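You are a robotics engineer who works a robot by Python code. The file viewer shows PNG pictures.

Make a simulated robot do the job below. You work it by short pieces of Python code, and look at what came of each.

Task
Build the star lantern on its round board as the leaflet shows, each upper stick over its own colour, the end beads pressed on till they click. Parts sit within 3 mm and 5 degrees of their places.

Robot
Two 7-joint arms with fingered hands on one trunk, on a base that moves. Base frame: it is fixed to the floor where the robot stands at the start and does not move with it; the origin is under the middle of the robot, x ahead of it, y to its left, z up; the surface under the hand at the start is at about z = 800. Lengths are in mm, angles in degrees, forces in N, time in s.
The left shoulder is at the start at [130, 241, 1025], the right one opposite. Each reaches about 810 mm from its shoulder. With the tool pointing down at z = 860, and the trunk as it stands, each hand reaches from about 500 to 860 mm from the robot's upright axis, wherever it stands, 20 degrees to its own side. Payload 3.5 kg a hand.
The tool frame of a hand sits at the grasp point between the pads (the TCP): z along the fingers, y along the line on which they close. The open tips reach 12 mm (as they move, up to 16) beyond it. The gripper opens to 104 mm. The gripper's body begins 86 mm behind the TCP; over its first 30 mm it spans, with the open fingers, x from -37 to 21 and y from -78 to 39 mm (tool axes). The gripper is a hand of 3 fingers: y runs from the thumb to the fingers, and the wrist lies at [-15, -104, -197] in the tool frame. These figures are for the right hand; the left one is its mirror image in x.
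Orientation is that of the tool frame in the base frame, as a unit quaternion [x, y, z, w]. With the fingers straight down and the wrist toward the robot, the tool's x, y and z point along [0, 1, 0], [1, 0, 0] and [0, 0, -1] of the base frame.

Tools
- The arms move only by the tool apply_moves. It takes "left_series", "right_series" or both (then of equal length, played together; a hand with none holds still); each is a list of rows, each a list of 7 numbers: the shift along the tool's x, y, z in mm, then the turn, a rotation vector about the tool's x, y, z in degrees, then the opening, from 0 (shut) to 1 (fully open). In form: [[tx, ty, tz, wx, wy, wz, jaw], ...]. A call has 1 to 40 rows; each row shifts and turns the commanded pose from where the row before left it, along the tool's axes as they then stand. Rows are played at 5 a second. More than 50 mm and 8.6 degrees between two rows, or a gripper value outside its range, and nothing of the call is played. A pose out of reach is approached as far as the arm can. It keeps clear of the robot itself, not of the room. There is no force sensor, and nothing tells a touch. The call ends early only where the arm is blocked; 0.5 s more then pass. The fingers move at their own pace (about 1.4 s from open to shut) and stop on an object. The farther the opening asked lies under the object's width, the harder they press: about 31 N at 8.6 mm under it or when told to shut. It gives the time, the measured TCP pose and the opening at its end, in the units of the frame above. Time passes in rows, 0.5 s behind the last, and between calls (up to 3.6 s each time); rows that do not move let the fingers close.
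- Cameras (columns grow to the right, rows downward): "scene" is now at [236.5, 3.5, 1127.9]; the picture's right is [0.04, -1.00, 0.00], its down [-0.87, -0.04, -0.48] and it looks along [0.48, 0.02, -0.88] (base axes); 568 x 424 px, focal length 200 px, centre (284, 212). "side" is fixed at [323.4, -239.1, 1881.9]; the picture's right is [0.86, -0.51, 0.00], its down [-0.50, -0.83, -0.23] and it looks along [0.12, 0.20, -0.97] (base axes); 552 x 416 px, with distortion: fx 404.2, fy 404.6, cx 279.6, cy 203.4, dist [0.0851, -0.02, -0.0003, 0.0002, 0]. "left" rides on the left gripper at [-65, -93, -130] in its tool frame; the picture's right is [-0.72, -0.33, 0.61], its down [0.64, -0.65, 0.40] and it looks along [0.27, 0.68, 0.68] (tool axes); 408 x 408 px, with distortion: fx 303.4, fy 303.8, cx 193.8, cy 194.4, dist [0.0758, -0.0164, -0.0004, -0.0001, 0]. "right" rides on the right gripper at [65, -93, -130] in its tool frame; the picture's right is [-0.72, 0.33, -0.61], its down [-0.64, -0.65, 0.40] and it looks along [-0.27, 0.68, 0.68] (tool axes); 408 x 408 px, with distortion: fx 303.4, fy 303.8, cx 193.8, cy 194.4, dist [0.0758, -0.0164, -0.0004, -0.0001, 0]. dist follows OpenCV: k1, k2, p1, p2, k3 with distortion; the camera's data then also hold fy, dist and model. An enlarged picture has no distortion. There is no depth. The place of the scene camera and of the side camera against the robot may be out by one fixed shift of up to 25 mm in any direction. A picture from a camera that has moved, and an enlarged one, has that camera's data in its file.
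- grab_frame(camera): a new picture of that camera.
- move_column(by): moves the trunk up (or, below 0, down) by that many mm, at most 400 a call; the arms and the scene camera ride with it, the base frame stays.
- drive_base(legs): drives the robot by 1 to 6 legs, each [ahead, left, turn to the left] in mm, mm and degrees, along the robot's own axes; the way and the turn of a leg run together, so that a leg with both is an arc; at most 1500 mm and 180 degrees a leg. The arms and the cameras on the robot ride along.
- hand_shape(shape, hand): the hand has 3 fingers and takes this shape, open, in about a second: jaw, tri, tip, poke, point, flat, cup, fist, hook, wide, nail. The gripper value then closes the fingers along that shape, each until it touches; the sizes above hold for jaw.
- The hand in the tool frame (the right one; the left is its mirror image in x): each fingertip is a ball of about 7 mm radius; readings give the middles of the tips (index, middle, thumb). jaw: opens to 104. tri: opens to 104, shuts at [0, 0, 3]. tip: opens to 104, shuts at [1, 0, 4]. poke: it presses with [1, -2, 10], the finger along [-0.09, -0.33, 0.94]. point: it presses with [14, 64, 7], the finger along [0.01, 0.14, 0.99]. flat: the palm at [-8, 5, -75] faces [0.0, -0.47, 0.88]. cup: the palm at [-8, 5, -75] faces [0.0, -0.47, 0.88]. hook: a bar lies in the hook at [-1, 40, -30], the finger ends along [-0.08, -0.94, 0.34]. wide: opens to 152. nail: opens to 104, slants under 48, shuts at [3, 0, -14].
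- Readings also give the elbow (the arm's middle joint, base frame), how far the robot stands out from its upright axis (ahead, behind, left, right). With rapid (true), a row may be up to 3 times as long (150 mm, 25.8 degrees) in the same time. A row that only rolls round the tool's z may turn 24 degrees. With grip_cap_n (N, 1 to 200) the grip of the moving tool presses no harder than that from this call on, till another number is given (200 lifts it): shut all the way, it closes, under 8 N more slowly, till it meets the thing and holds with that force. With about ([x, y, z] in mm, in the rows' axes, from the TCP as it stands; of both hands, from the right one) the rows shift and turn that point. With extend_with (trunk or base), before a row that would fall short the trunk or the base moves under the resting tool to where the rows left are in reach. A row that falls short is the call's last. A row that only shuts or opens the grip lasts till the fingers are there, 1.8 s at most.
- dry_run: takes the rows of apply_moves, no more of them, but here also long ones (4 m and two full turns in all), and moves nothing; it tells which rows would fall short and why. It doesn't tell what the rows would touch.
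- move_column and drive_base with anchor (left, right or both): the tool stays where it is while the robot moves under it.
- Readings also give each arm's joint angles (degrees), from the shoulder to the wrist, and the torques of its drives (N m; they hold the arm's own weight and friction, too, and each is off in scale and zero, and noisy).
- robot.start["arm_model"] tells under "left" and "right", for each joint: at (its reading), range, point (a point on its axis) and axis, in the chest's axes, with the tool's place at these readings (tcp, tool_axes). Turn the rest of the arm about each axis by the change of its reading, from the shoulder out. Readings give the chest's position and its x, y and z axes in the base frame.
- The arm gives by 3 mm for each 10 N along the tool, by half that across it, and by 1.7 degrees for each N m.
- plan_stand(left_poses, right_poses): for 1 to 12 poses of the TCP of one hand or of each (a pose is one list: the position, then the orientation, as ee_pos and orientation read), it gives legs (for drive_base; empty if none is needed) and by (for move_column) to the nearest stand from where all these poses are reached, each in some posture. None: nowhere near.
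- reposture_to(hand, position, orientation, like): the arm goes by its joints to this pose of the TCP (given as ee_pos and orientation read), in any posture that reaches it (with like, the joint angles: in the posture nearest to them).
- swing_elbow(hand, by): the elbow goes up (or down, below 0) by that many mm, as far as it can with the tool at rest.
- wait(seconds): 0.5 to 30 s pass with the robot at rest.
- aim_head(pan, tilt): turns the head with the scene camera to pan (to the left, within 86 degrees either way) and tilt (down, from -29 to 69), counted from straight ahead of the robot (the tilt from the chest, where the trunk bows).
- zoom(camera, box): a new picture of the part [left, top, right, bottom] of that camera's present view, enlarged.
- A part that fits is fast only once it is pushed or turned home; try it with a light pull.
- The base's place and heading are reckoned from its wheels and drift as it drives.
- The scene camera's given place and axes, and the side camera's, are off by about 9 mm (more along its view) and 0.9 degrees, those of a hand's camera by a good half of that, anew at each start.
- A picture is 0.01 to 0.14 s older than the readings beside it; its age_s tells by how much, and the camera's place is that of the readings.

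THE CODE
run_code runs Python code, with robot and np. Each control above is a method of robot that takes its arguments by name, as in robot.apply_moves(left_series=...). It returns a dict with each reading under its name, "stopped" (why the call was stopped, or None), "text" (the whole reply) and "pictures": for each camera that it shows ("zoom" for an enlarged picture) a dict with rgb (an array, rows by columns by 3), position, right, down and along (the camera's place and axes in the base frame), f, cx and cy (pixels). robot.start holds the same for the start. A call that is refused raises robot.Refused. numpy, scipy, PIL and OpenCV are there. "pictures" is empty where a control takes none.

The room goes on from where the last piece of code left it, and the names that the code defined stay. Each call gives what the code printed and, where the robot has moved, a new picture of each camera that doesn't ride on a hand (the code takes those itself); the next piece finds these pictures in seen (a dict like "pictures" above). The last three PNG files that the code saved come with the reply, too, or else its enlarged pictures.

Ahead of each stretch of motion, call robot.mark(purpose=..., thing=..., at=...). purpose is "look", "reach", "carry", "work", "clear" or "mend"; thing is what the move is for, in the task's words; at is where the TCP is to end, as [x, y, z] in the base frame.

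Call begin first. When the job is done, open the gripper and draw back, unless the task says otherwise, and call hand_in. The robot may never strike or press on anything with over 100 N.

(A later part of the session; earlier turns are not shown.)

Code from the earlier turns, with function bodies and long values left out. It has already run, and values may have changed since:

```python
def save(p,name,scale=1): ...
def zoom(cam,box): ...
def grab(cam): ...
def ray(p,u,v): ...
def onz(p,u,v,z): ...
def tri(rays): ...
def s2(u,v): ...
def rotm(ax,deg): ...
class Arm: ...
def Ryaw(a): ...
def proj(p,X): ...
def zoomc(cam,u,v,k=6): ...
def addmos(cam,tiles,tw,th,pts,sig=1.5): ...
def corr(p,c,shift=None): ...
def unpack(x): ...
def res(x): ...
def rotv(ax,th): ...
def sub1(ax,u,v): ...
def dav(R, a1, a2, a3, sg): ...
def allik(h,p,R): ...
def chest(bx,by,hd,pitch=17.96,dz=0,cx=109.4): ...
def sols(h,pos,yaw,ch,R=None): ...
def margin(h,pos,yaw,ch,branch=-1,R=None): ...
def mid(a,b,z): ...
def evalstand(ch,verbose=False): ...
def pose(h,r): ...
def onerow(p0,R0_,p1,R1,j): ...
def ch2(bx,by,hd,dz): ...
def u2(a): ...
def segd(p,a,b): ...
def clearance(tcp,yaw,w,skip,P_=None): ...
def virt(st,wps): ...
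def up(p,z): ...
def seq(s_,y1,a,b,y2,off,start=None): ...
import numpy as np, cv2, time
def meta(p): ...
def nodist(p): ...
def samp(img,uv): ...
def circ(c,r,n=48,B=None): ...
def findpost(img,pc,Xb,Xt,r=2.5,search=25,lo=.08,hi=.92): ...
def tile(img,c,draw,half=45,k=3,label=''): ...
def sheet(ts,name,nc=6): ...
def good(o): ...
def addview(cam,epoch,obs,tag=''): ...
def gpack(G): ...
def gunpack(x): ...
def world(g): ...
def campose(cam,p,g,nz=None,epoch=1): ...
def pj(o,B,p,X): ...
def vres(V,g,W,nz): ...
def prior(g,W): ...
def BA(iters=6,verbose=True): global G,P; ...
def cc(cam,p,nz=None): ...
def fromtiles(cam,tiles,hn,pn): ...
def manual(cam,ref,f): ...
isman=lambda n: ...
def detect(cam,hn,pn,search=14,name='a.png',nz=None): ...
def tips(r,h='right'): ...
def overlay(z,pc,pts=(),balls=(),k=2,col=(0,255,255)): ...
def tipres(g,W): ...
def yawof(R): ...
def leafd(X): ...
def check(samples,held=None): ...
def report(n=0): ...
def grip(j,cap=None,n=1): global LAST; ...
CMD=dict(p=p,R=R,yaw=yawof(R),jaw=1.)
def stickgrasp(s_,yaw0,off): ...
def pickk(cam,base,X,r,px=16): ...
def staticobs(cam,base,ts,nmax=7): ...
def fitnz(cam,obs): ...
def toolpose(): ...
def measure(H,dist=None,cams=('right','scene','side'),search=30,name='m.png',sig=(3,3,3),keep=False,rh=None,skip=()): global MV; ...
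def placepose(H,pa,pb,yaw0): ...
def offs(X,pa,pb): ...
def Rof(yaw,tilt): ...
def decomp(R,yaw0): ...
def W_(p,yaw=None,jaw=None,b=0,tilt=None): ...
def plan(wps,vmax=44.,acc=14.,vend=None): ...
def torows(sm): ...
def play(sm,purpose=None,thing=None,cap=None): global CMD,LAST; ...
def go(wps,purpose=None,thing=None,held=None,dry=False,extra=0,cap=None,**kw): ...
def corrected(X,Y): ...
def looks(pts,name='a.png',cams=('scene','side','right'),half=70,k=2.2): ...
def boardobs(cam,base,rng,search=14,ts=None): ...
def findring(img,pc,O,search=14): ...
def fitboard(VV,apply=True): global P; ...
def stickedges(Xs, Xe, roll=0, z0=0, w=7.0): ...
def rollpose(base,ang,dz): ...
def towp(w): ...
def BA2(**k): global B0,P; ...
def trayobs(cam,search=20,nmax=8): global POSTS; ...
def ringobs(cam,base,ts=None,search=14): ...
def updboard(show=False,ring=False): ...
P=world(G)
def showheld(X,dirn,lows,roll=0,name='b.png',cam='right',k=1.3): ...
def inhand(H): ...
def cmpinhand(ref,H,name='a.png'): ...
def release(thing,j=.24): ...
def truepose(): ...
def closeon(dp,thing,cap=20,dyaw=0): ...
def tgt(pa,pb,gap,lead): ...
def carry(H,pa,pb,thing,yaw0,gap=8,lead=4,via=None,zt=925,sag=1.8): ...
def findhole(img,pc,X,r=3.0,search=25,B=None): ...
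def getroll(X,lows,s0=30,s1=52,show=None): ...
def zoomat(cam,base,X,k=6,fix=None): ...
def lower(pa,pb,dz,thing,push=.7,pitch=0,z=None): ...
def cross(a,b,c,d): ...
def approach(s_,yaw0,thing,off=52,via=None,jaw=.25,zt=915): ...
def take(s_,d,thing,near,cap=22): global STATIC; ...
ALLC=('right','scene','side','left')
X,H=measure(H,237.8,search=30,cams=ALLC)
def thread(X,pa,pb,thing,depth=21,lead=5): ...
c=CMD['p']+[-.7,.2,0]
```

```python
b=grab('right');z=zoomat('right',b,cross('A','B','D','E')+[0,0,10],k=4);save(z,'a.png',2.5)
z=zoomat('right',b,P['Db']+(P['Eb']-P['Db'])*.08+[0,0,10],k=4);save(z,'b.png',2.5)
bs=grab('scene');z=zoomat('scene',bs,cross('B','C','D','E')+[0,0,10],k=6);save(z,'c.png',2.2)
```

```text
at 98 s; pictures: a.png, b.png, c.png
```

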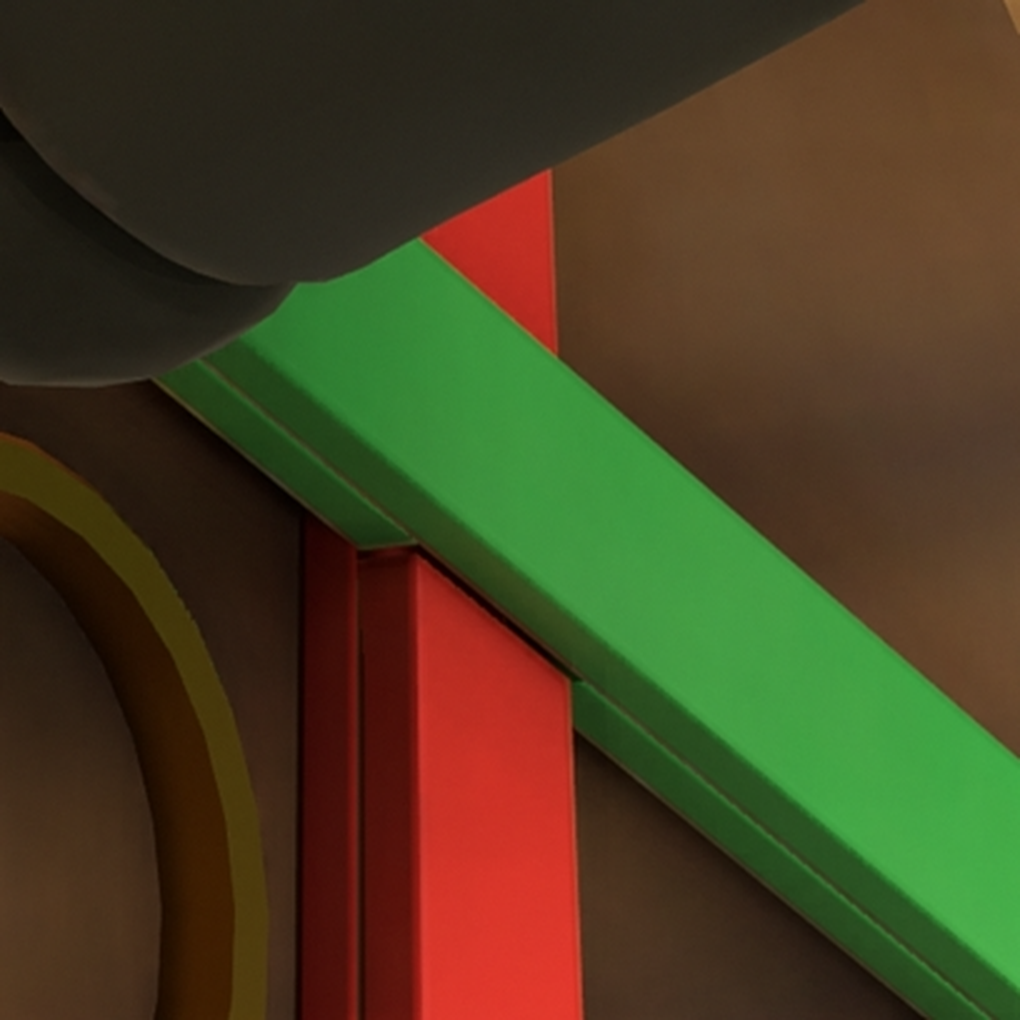

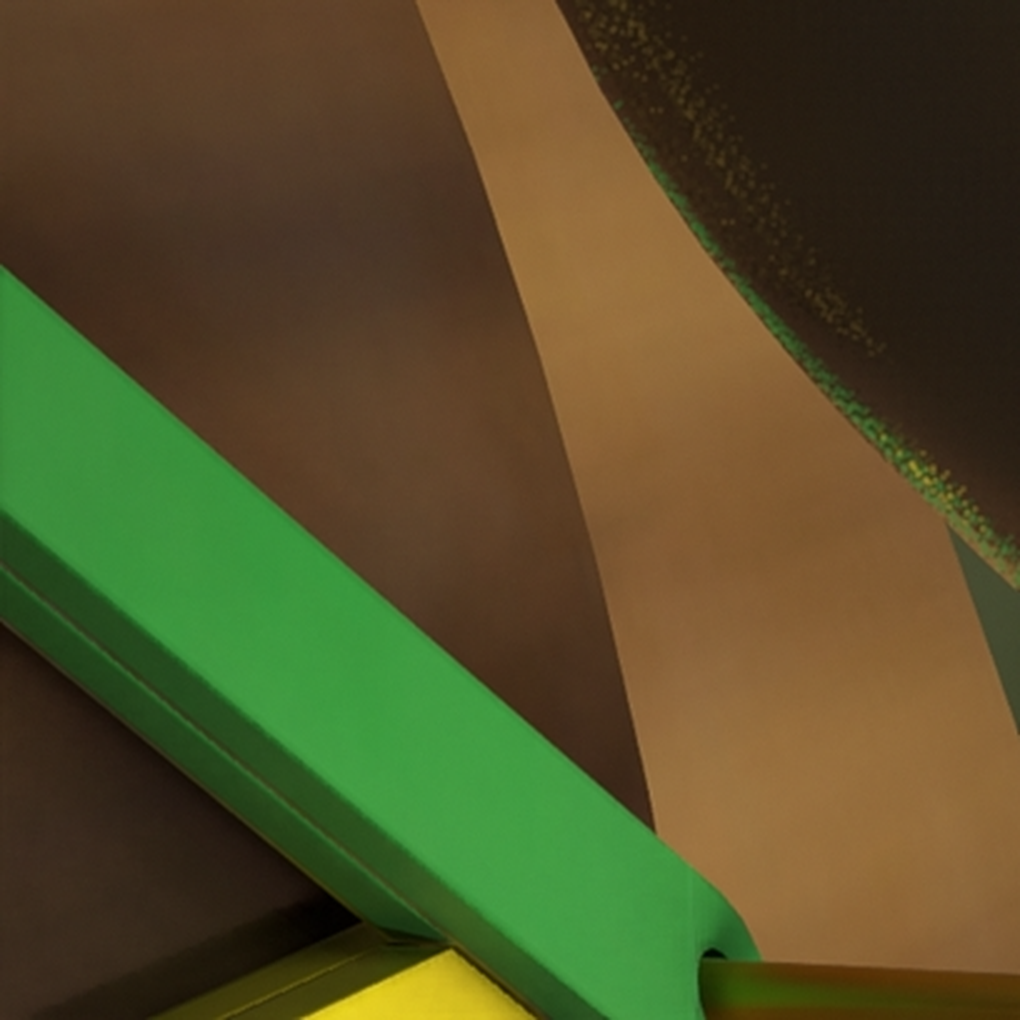

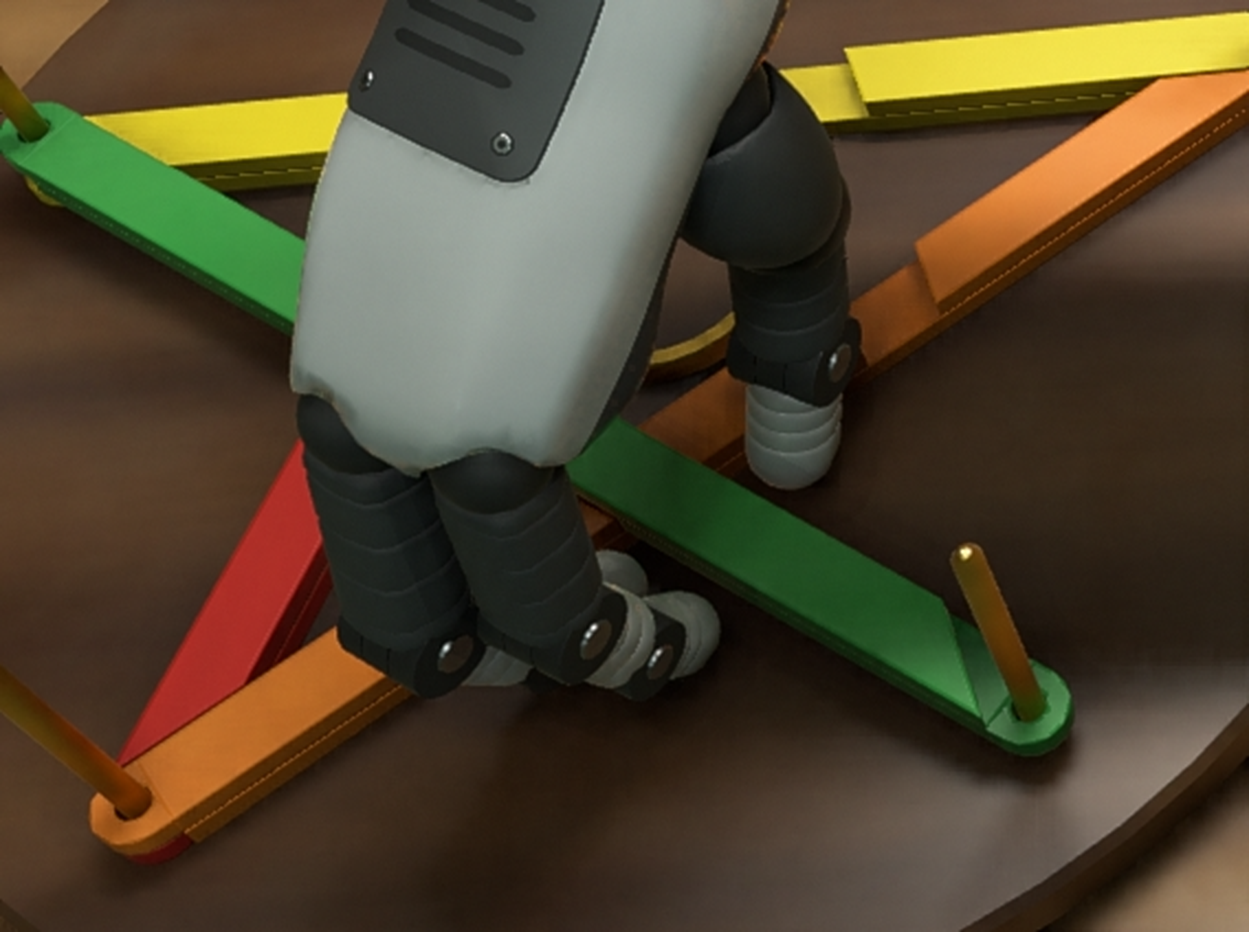

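```python
yv=CMD['R'][:,1].copy();yv[2]=0;c=CMD['p']+[0,0,3.5]
def rowsat(pts,jaw,yaws=None): return np.array([np.r_[q,CMD['yaw']+(0 if yaws is None else yaws[i]),jaw if np.isscalar(jaw) else jaw[i],CMD['tilt']] for i,q in enumerate(pts)])
pts=[c,c,c,c]+[c-yv*a-[0,0,z] for a,z in ((.6,.5),(1.2,1.2),(1.5,2),(.8,2.6),(.2,3.2),(.6,4),(.6,4.5))]
r=play(rowsat(pts,[.22]+[0]*10),'mend','green stick',cap=12)
looks([P['Eb']+[0,0,6],cross('A','B','D','E')+[0,0,8],P['Db']+[0,0,8]],cams=ALLC,half=60,k=3.2)
```

```text
rows 11 t 100.3 stopped None | cmd [333.29 186.66 829.  ] 157.22 meas-cmd [1.21 1.64 2.4 ] [ 0.47 -0.17  0.04] w 8.6 
  tips [[6.0, 10.5, 4.9], [-11.0, 11.1, 4.2], [-0.5, -13.2, 2.5]] q [88.7, 19.5, -91.7, 88.1, 111.7, -64.9, -65.2] chest [37.8, -12.1, 1131.8]
at 100 s; pictures: scene, side, a.png
```

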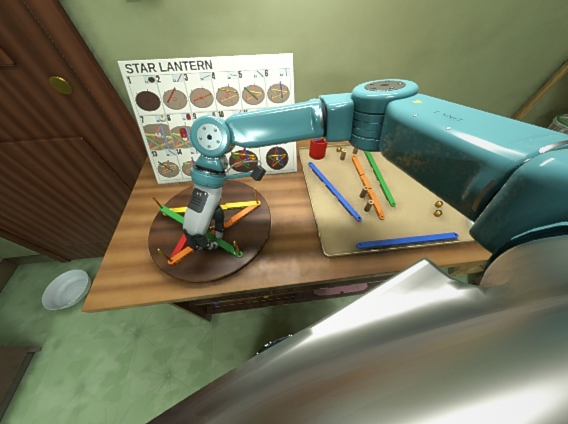

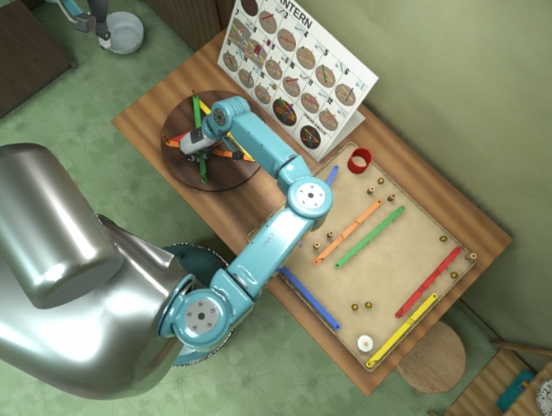

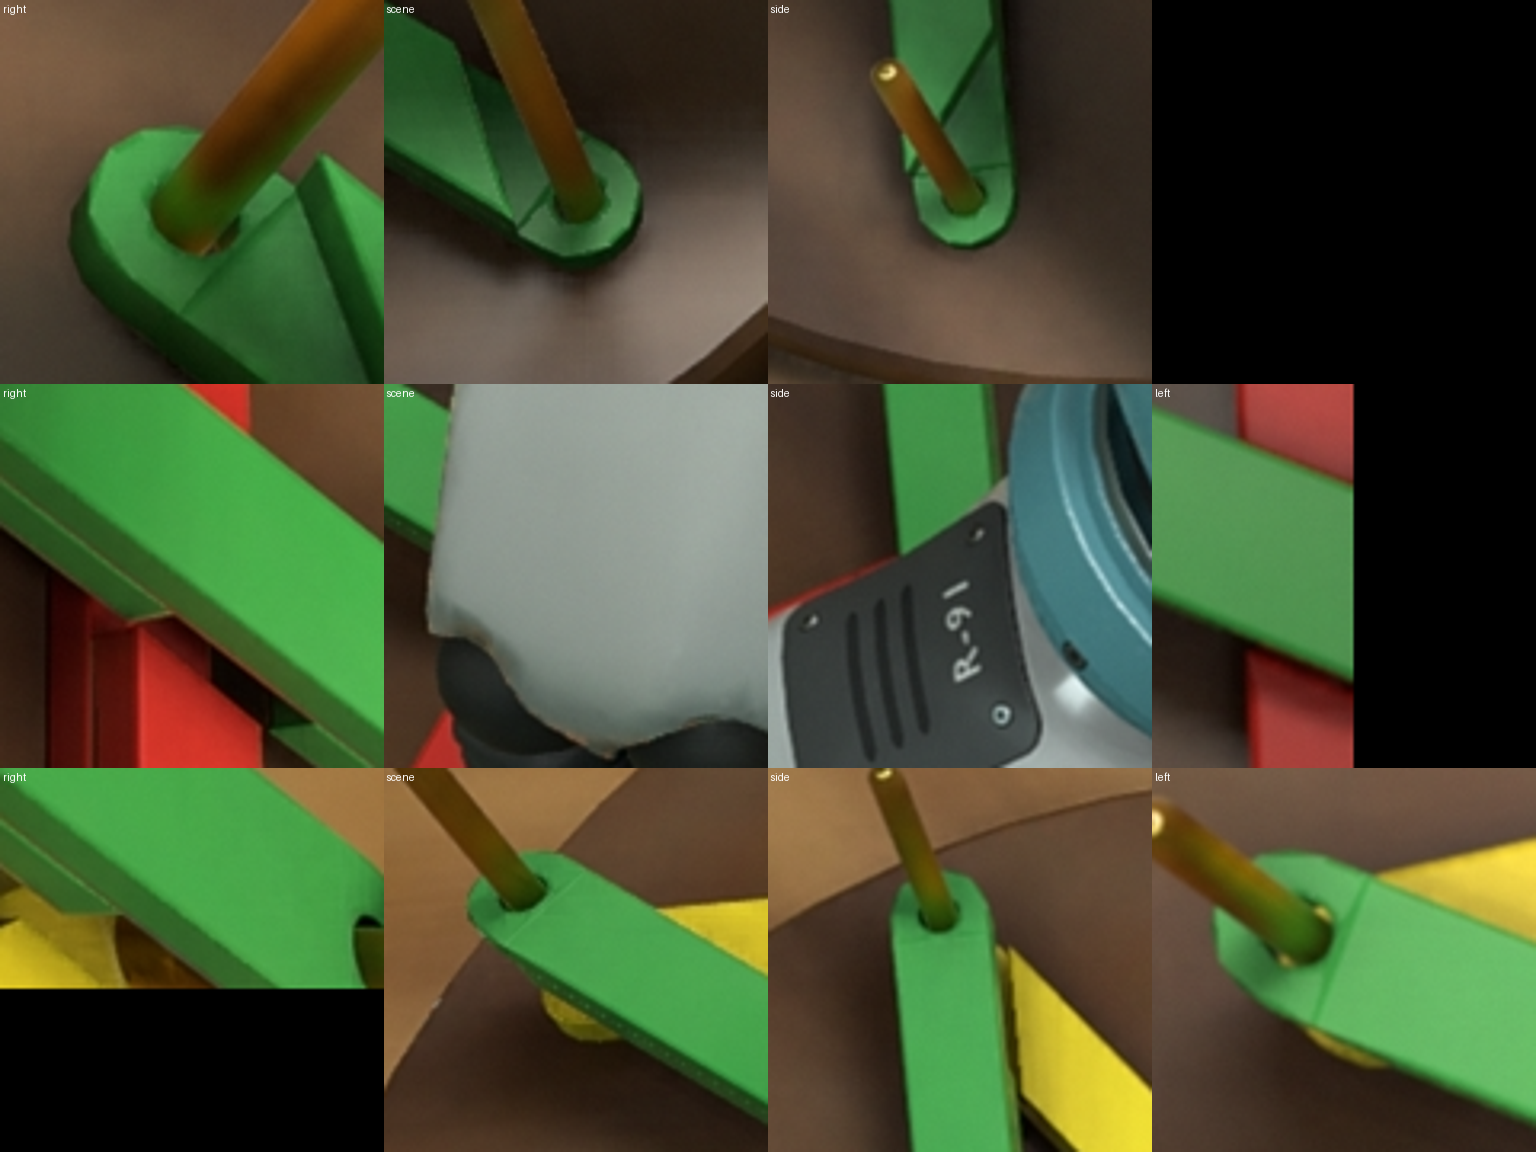

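```python
xv=CMD['R'][:,0].copy();xv[2]=0;c=CMD['p'].copy()
pts=[c+xv*a+[0,0,z] for a,z in ((0,2.5),(.3,4.5),(.9,4.5),(1.3,3.5),(1.5,2.3),(1.1,1.2),(1.1,0))]
r=play(rowsat(pts,0),'mend','green stick')
looks([P['Eb']+[0,0,6],cross('A','B','D','E')+[0,0,8],P['Db']+[0,0,8]],cams=ALLC,half=60,k=3.2)
```

```text
rows 7 t 102.0 stopped None | cmd [332.87 185.65 829.  ] 157.22 meas-cmd [1.03 1.25 0.8 ] [ 0.41 -0.08  0.04] w 8.5 
  tips [[6.0, 10.5, 4.9], [-11.0, 11.1, 4.2], [-0.5, -13.2, 2.5]] q [88.5, 19.7, -91.7, 88.3, 111.4, -64.9, -65.2] chest [38.0, -11.8, 1131.8]
at 102 s; pictures: scene, side, a.png
```

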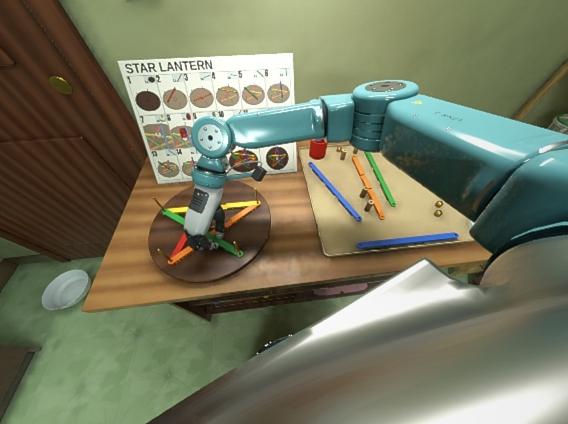

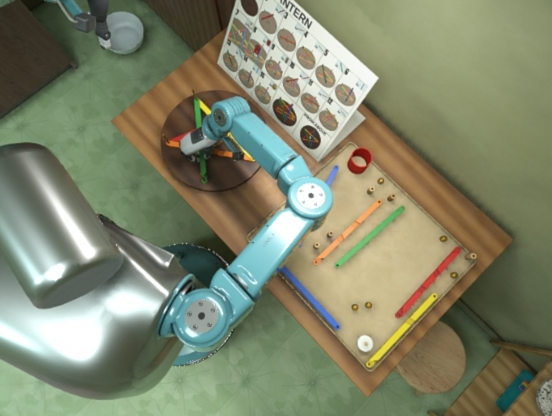

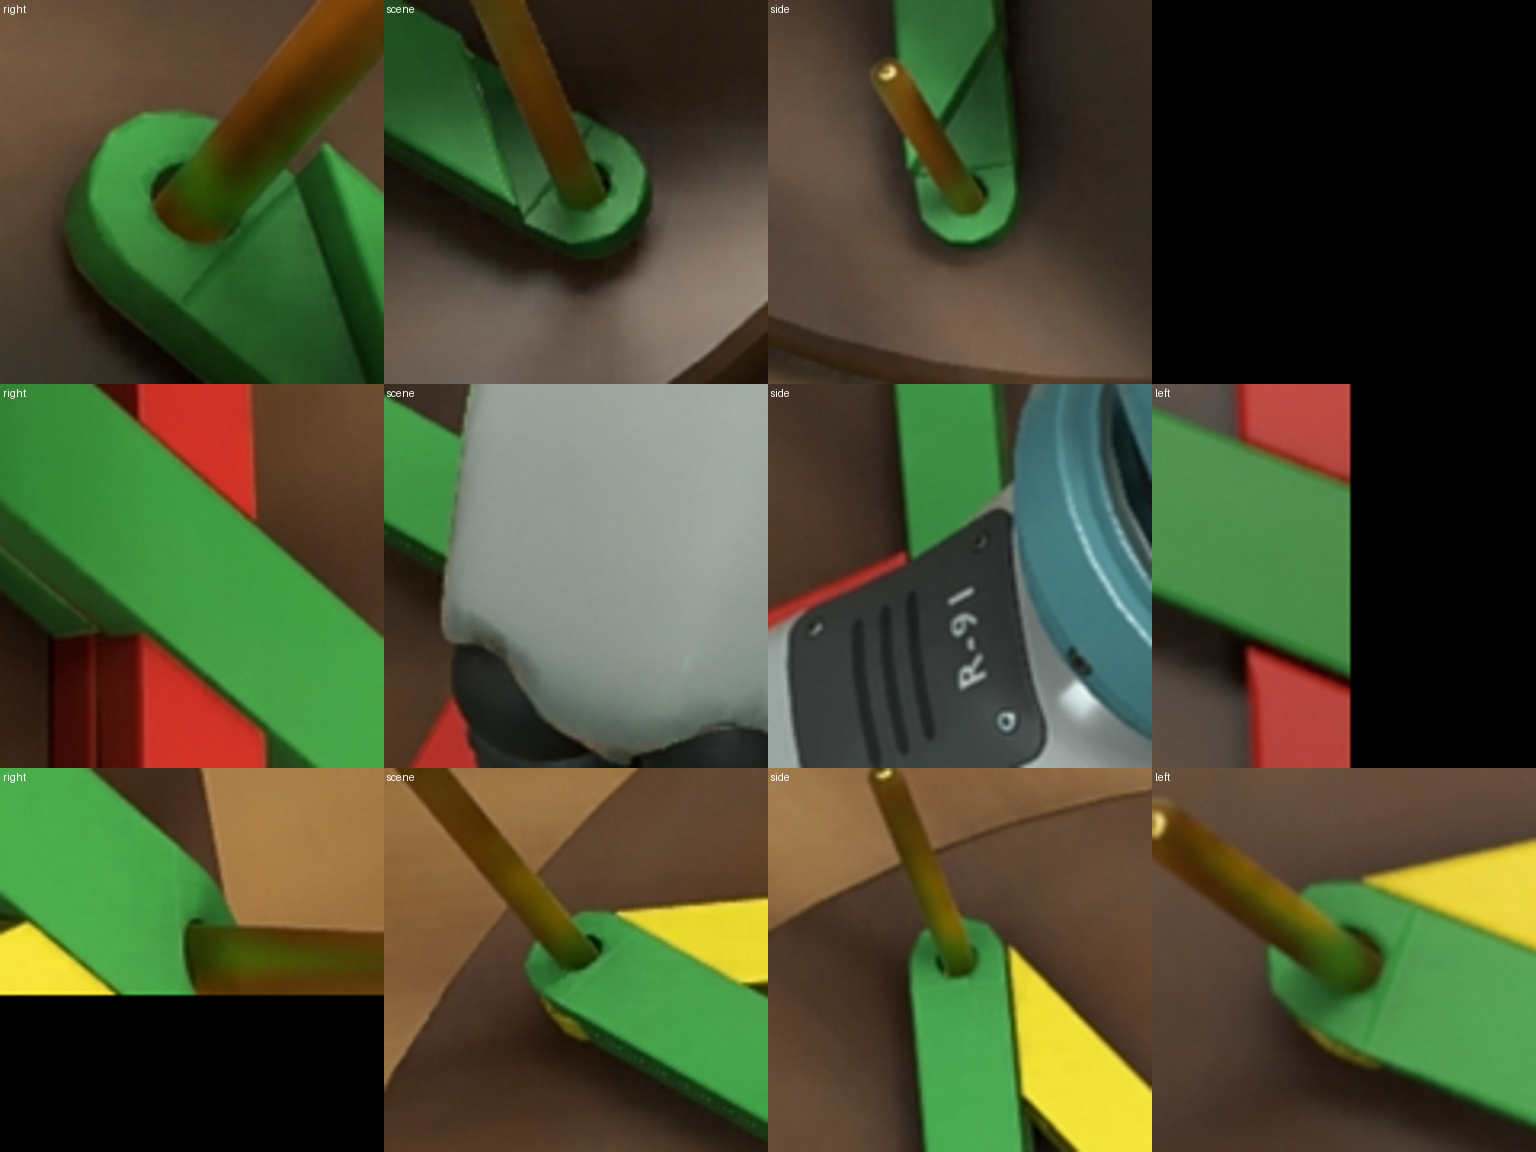

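```python
release('green stick',.22)
d=approach('b1',122,'blue stick',off=61)
bs=grab('scene');save(zoomat('scene',bs,P['O'],k=4.6),'a.png',2)
```

```text
rows 1 t 103.1 stopped None | cmd [332.87 185.65 829.  ] 157.22 meas-cmd [ 1.93  1.15 -1.1 ] [ 0.41 -0.08  0.04] w 21.6 
  tips [[6.0, 19.5, 3.7], [-10.8, 17.9, 4.6], [1.2, -20.1, 2.7]] q [88.4, 19.6, -91.7, 88.2, 111.4, -64.9, -65.3] chest [38.0, -11.9, 1131.8]
[ 482.6 -123.9  804.5] 121.9871722445584 (np.float64(27.2), 't', 's3')
rows 17 t 106.8 stopped None | cmd [ 481.65 -124.95  818.  ] 121.99 meas-cmd [ 0.85  1.15 -0.3 ] [ 0.25 -0.05  0.17] w 24.5 
  tips [[6.0, 19.5, 3.7], [-11.1, 20.0, 4.4], [0.1, -20.2, 2.6]] q [82.0, 82.0, -90.8, 108.5, 119.5, -59.0, -78.9] chest [38.2, -10.8, 1130.9]
static ['b1n', 's4', 's3', 'b2f', 'b1f'] [ 0.37  0.21 -0.42  0.05 -0.05 -0.04] 0.2 true [ 482.87 -123.59  817.28] true-cmd [ 1.22  1.36 -0.72]
to go [-0.3 -0.4  0.2] tool [ 0.5 -0.1 -0.2] yaw err 0.13443441188996985
at 107 s; pictures: scene, side, a.png
```

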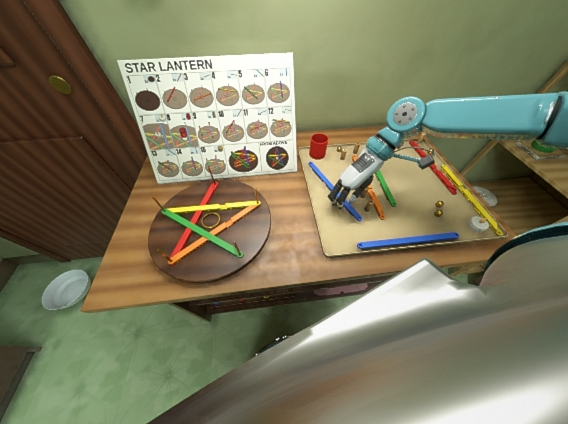

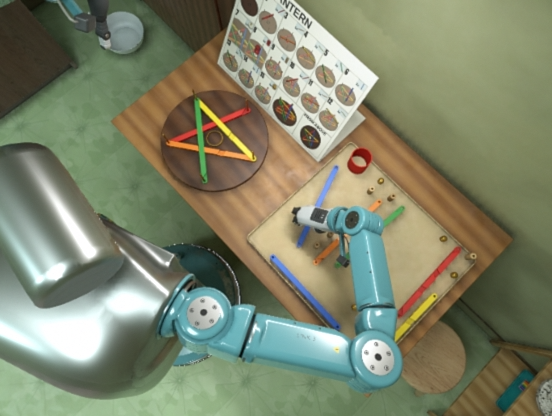

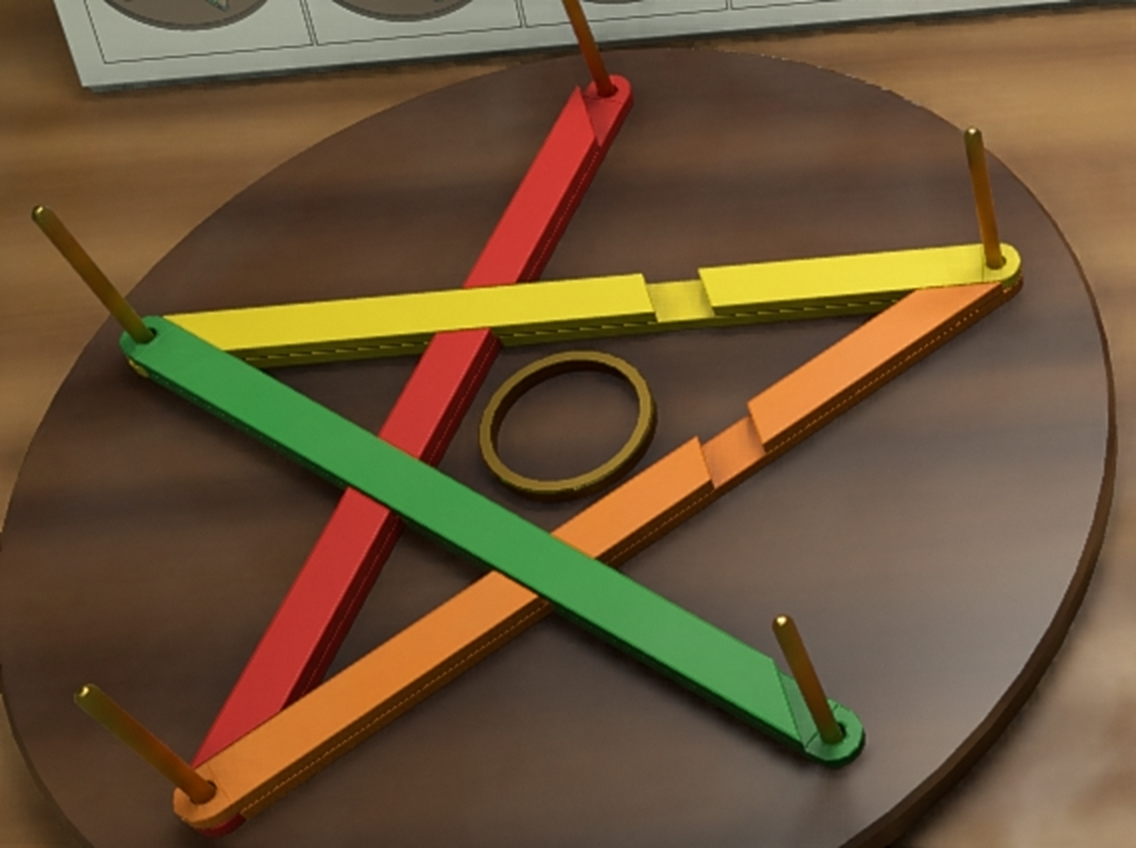

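```python
X,H=take('b1',d,'blue stick','n')
VV,x=updboard()
H=carry(H,'E','A','blue stick',120,gap=10,lead=7,sag=2.3,zt=928)
X,H=measure(H,237.76,search=55,cams=ALLC,sig=(3,5,8));e=offs(X,'E','A')
rl,ax=getroll(X,(0,0),30,44)
```

```text
rows 2 t 108.6 stopped None | cmd [ 481.72 -125.06  818.22] 121.99 meas-cmd [ 0.68  1.26 -0.22] [ 0.25 -0.05  0.17] w 6.1 
  tips [[3.5, 10.6, 3.4], [-10.8, 11.7, 2.7], [-2.6, -11.5, 2.6]] q [82.0, 82.1, -90.7, 108.5, 119.5, -59.1, -78.9] chest [38.3, -10.8, 1130.8]
  right ['B', 'D', 'E', 's4', 's3', 'h0', 'h1'] max 1.0 [ 0.41  0.42 -0.75  0.06 -0.14 -0.04]
  scene ['A', 'B', 'C', 'D', 'E', 's4', 'o1n', 'b2f', 'g1n', 's1', 'o1f', 's2', 'h0', 'h1'] max 1.2 [ 0.11  0.2   0.2   0.    0.04 -0.  ]
  side ['A', 'B', 'C', 'D', 'E', 'h0', 'h1'] max 23.5 [0. 0. 0. 0. 0. 0.]
  world [[436.88, -157.58, 814.92], [632.58, -22.41, 814.86]] sd [[0.15, 0.16, 0.27], [0.11, 0.16, 0.31]] 
  tool [[57.09, -4.55, 2.0], [-180.52, 5.87, 3.43]]
[['A', 'B', 'C', 'D', 'E'], ['A', 'B', 'C', 'D', 'E', 's4', 'o1n', 'b2f', 'g1n', 's1', 'o1f', 's2', 'b2n']]
board shift [0.11 0.04 0.03] sd [0.1  0.22 0.04] max 1.0 [array([-0., -0.,  0., -0., -0.,  0.]), array([ 0.02,  0.05, -0.02,  0.01,  0.02,  0.  ])]
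[355.7 155.3 904.3] 116.7398246666611 [ 0.4 -0.7]
rows 15 t 112.0 stopped None | cmd [355.66 155.32 904.3 ] 116.74 meas-cmd [1.84 1.38 0.6 ] [0.11 0.08 0.22] w 6.0 
  tips [[6.3, 9.3, 4.8], [-10.6, 10.1, 3.1], [-0.3, -12.4, 3.5]] q [98.6, 37.0, -92.2, 115.0, 91.1, -50.5, -8.7] chest [38.3, -10.8, 1130.9]
  right ['A', 'B', 'E', 'h0', 'h1'] max 0.5 [-0.14  0.92 -0.05  0.1   0.03  0.07]
  scene ['B', 'C', 'D', 'E', 'b2f', 's4', 's3', 'o1n', 's1', 'g1n', 'o1f', 'h0'] max 1.1 [ 0.04  0.05 -0.03  0.    0.02  0.  ]
  side ['A', 'B', 'D', 'E', 'h0', 'h1'] max 1.6 [-0.  0. -0. -0. -0. -0.]
  left ['D', 'h1'] max 1.2 [ 0.03  0.33  0.63  0.02 -0.09  0.03]
  world [[307.68, 127.48, 903.2], [513.79, 245.54, 891.96]] sd [[0.11, 0.18, 0.46], [0.12, 0.15, 0.43]] 
  tool [[57.97, -4.28, 0.87], [-179.1, 7.16, 15.31]]
hole - post tip [[0.09, 0.74, 22.99], [-0.88, 1.97, 11.76]]
roll -2.6 lateral -0.25 axis [ 0.9  0.5 -0.1]
at 112 s; pictures: scene, side, m.png
```

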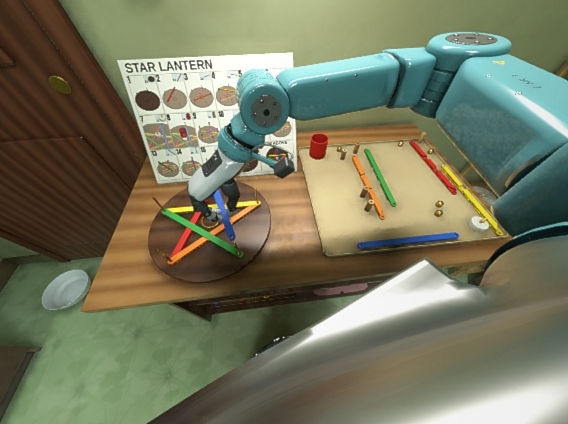

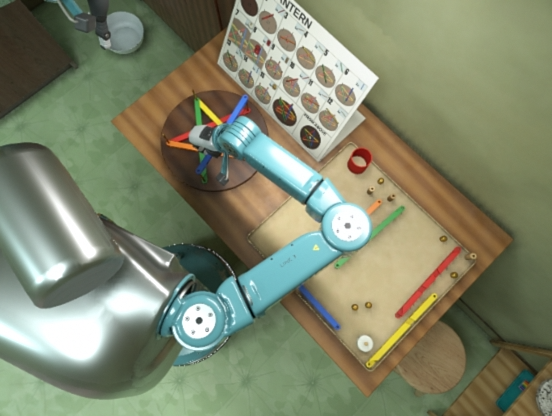

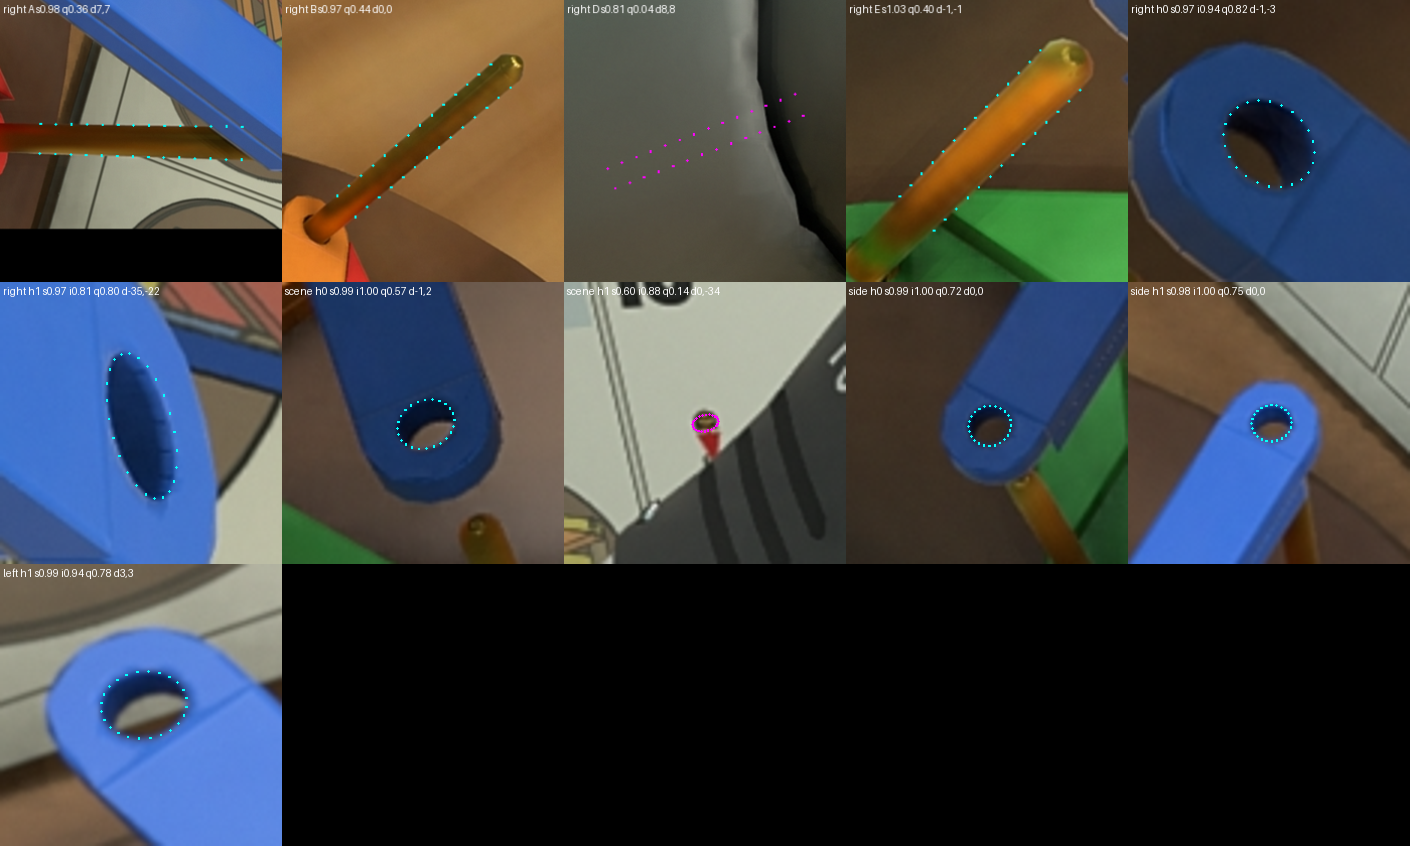

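```python
thread(X,'E','A','blue stick',depth=19,lead=7)
looks([P['Et']-[0,0,6],P['At']-[0,0,13]],cams=ALLC,half=55,k=3.5)
```

```text
[ 0.1 -1.1 -4.2] 116.36629903759103 [ 0.9 -1.6]
rows 9 t 114.1 stopped None | cmd [355.76 154.25 876.33] 116.37 meas-cmd [ 0.04  2.25 -0.13] [ 0.21 -0.06  0.01] w 6.0 
  tips [[6.3, 9.3, 4.8], [-10.6, 10.1, 3.1], [-0.3, -12.4, 3.5]] q [95.7, 37.2, -94.1, 115.6, 85.3, -47.9, -7.2] chest [38.3, -10.8, 1130.9]
at 114 s; pictures: scene, side, a.png
```

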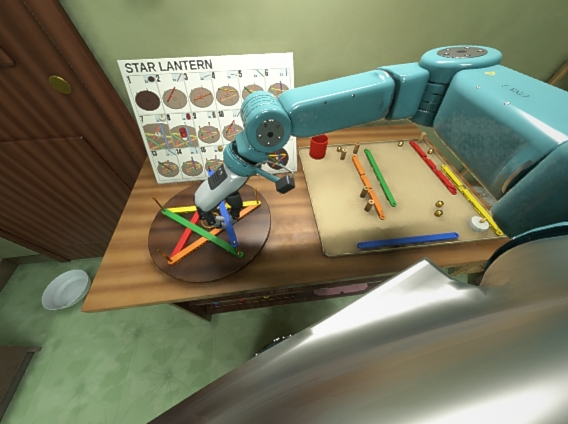

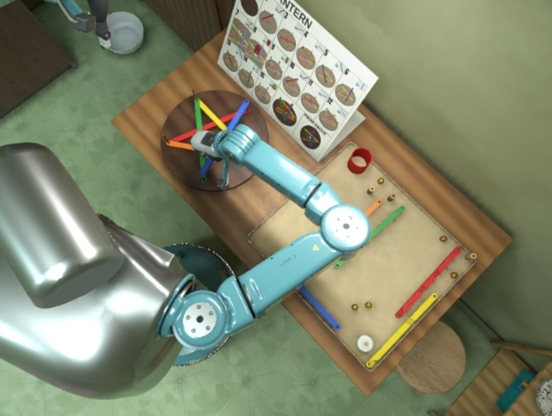

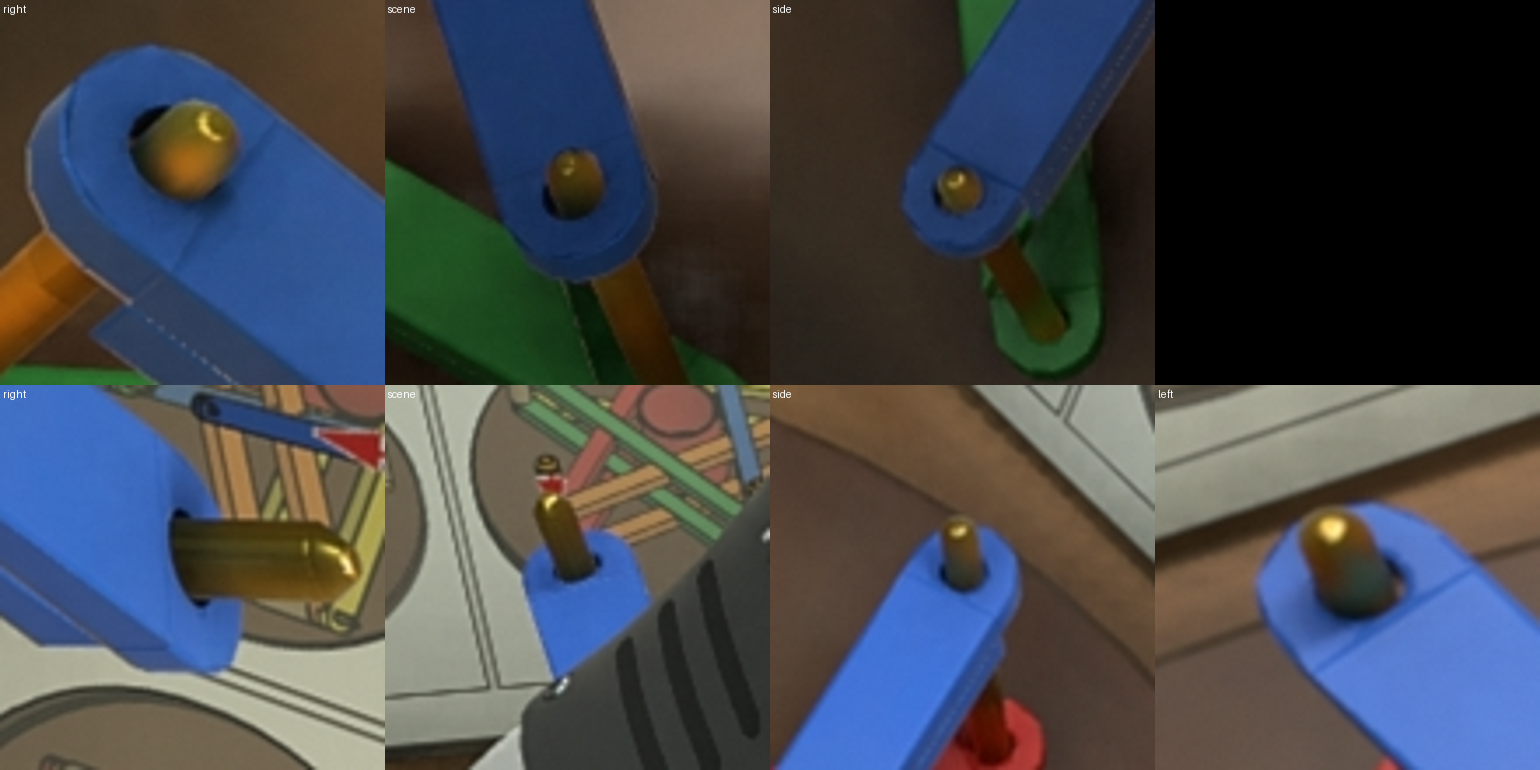

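```python
c=CMD['p']+[.7,-.4,0]
r=go([W_(c+[0,0,-2],b=2),W_(c+[0,0,-26])],'carry','blue stick',acc=3,vmax=6)
looks([P['Et']-[0,0,31],P['At']-[0,0,37]],cams=ALLC,half=55,k=3.5)
```

```text
rows 7 t 115.9 stopped None | cmd [356.46 153.85 850.33] 116.37 meas-cmd [1.24 0.75 2.17] [ 0.21 -0.06  0.01] w 6.0 
  tips [[6.3, 9.3, 4.8], [-10.6, 10.1, 3.1], [-0.3, -12.4, 3.5]] q [92.6, 36.9, -95.5, 114.4, 82.3, -45.9, -7.9] chest [38.3, -10.8, 1130.9]
at 116 s; pictures: scene, side, a.png
```

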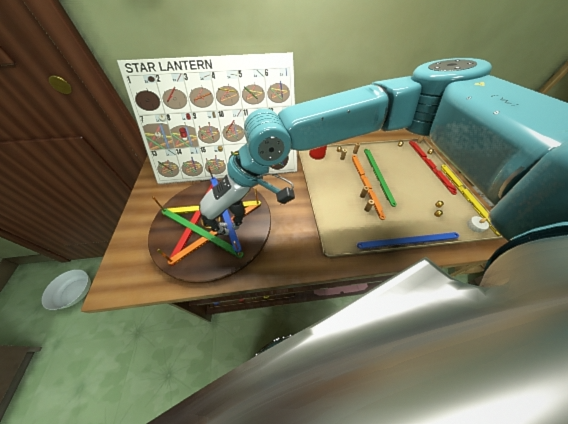

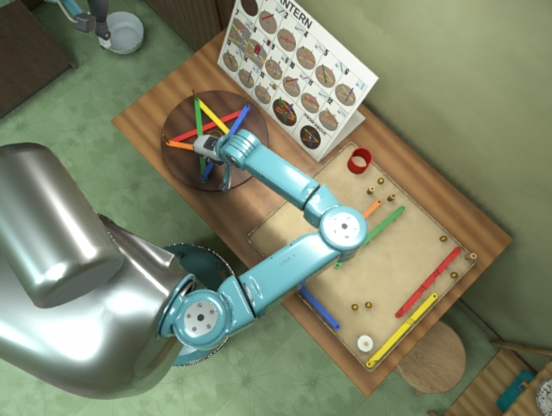

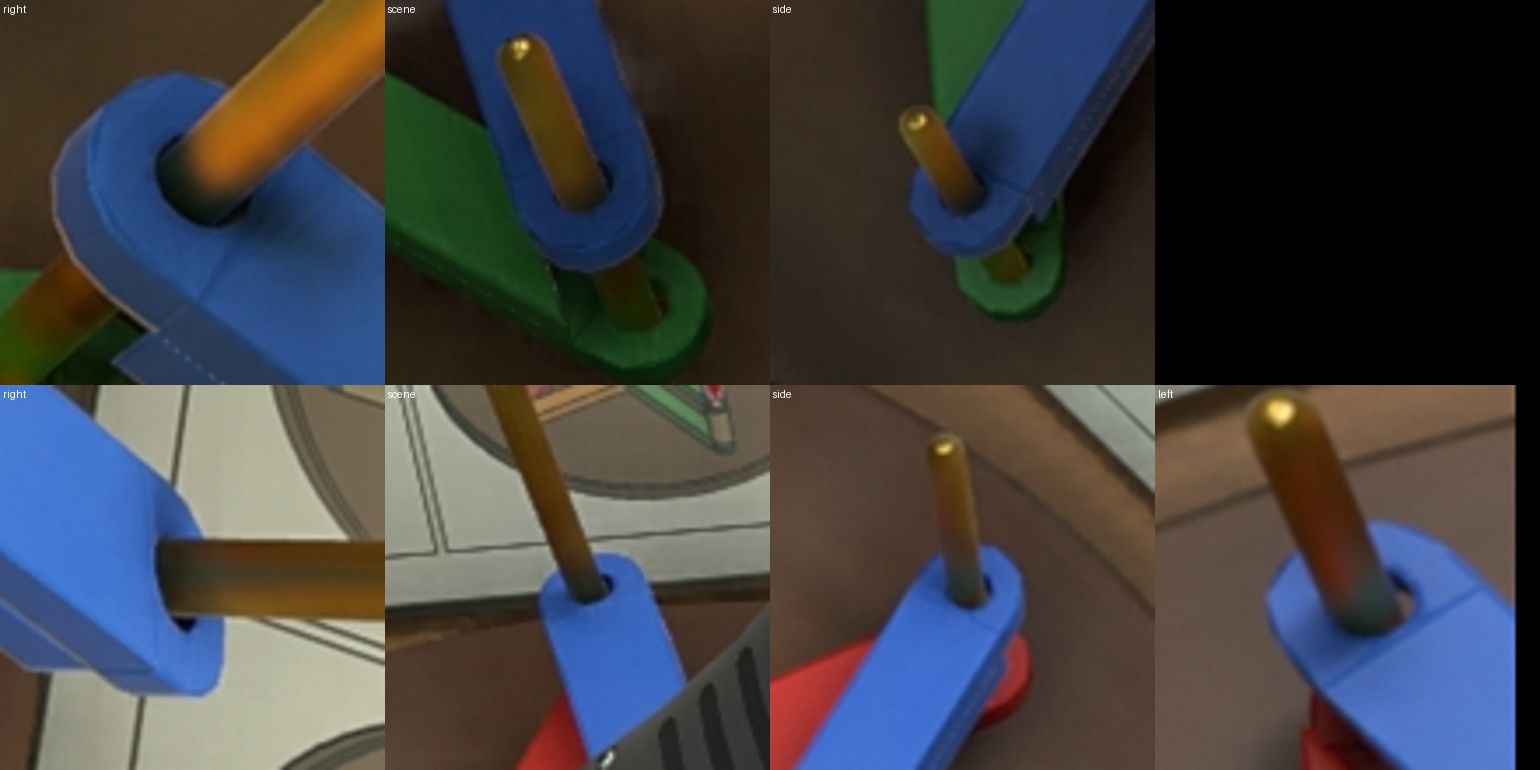

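```python
def seat(zend,thing,d0=(0,0,0),dyaw=0,amp=.7,zs=7):
    c=CMD['p']+np.array(d0);xv=u2(CMD['yaw']+90);yv=u2(CMD['yaw'])
    n=max(1,int(np.ceil((c[2]-zend-zs)/5.5)));zz=np.linspace(c[2],zend+zs,n+1)[1:]
    pts=[up(c,z) for z in zz] if c[2]>zend+zs+.5 else []
    for k,z in enumerate(np.linspace(zend+zs,zend,8)[1:]):
        a=k*np.pi/2.5;r_=amp if k<6 else 0;pts.append(up(c+r_*(np.cos(a)*xv+np.sin(a)*yv),z))
    return play(rowsat(pts,0,[dyaw]*len(pts)),'carry',thing)
seat(829,'blue stick',(-.1,.2,0),.15)
looks([P['Eb']+[0,0,8],cross('E','A','C','D')+[0,0,8],P['Ab']+[0,0,8]],cams=ALLC,half=60,k=3.2)
```

```text
rows 10 t 118.1 stopped None | cmd [356.36 154.05 829.  ] 116.52 meas-cmd [1.64 1.15 1.  ] [ 0.21 -0.06 -0.14] w 6.0 
  tips [[6.3, 9.3, 4.8], [-10.6, 10.1, 3.1], [-0.3, -12.4, 3.5]] q [90.1, 36.5, -96.6, 113.0, 79.9, -44.3, -8.7] chest [38.2, -10.7, 1130.9]
at 118 s; pictures: scene, side, a.png
```

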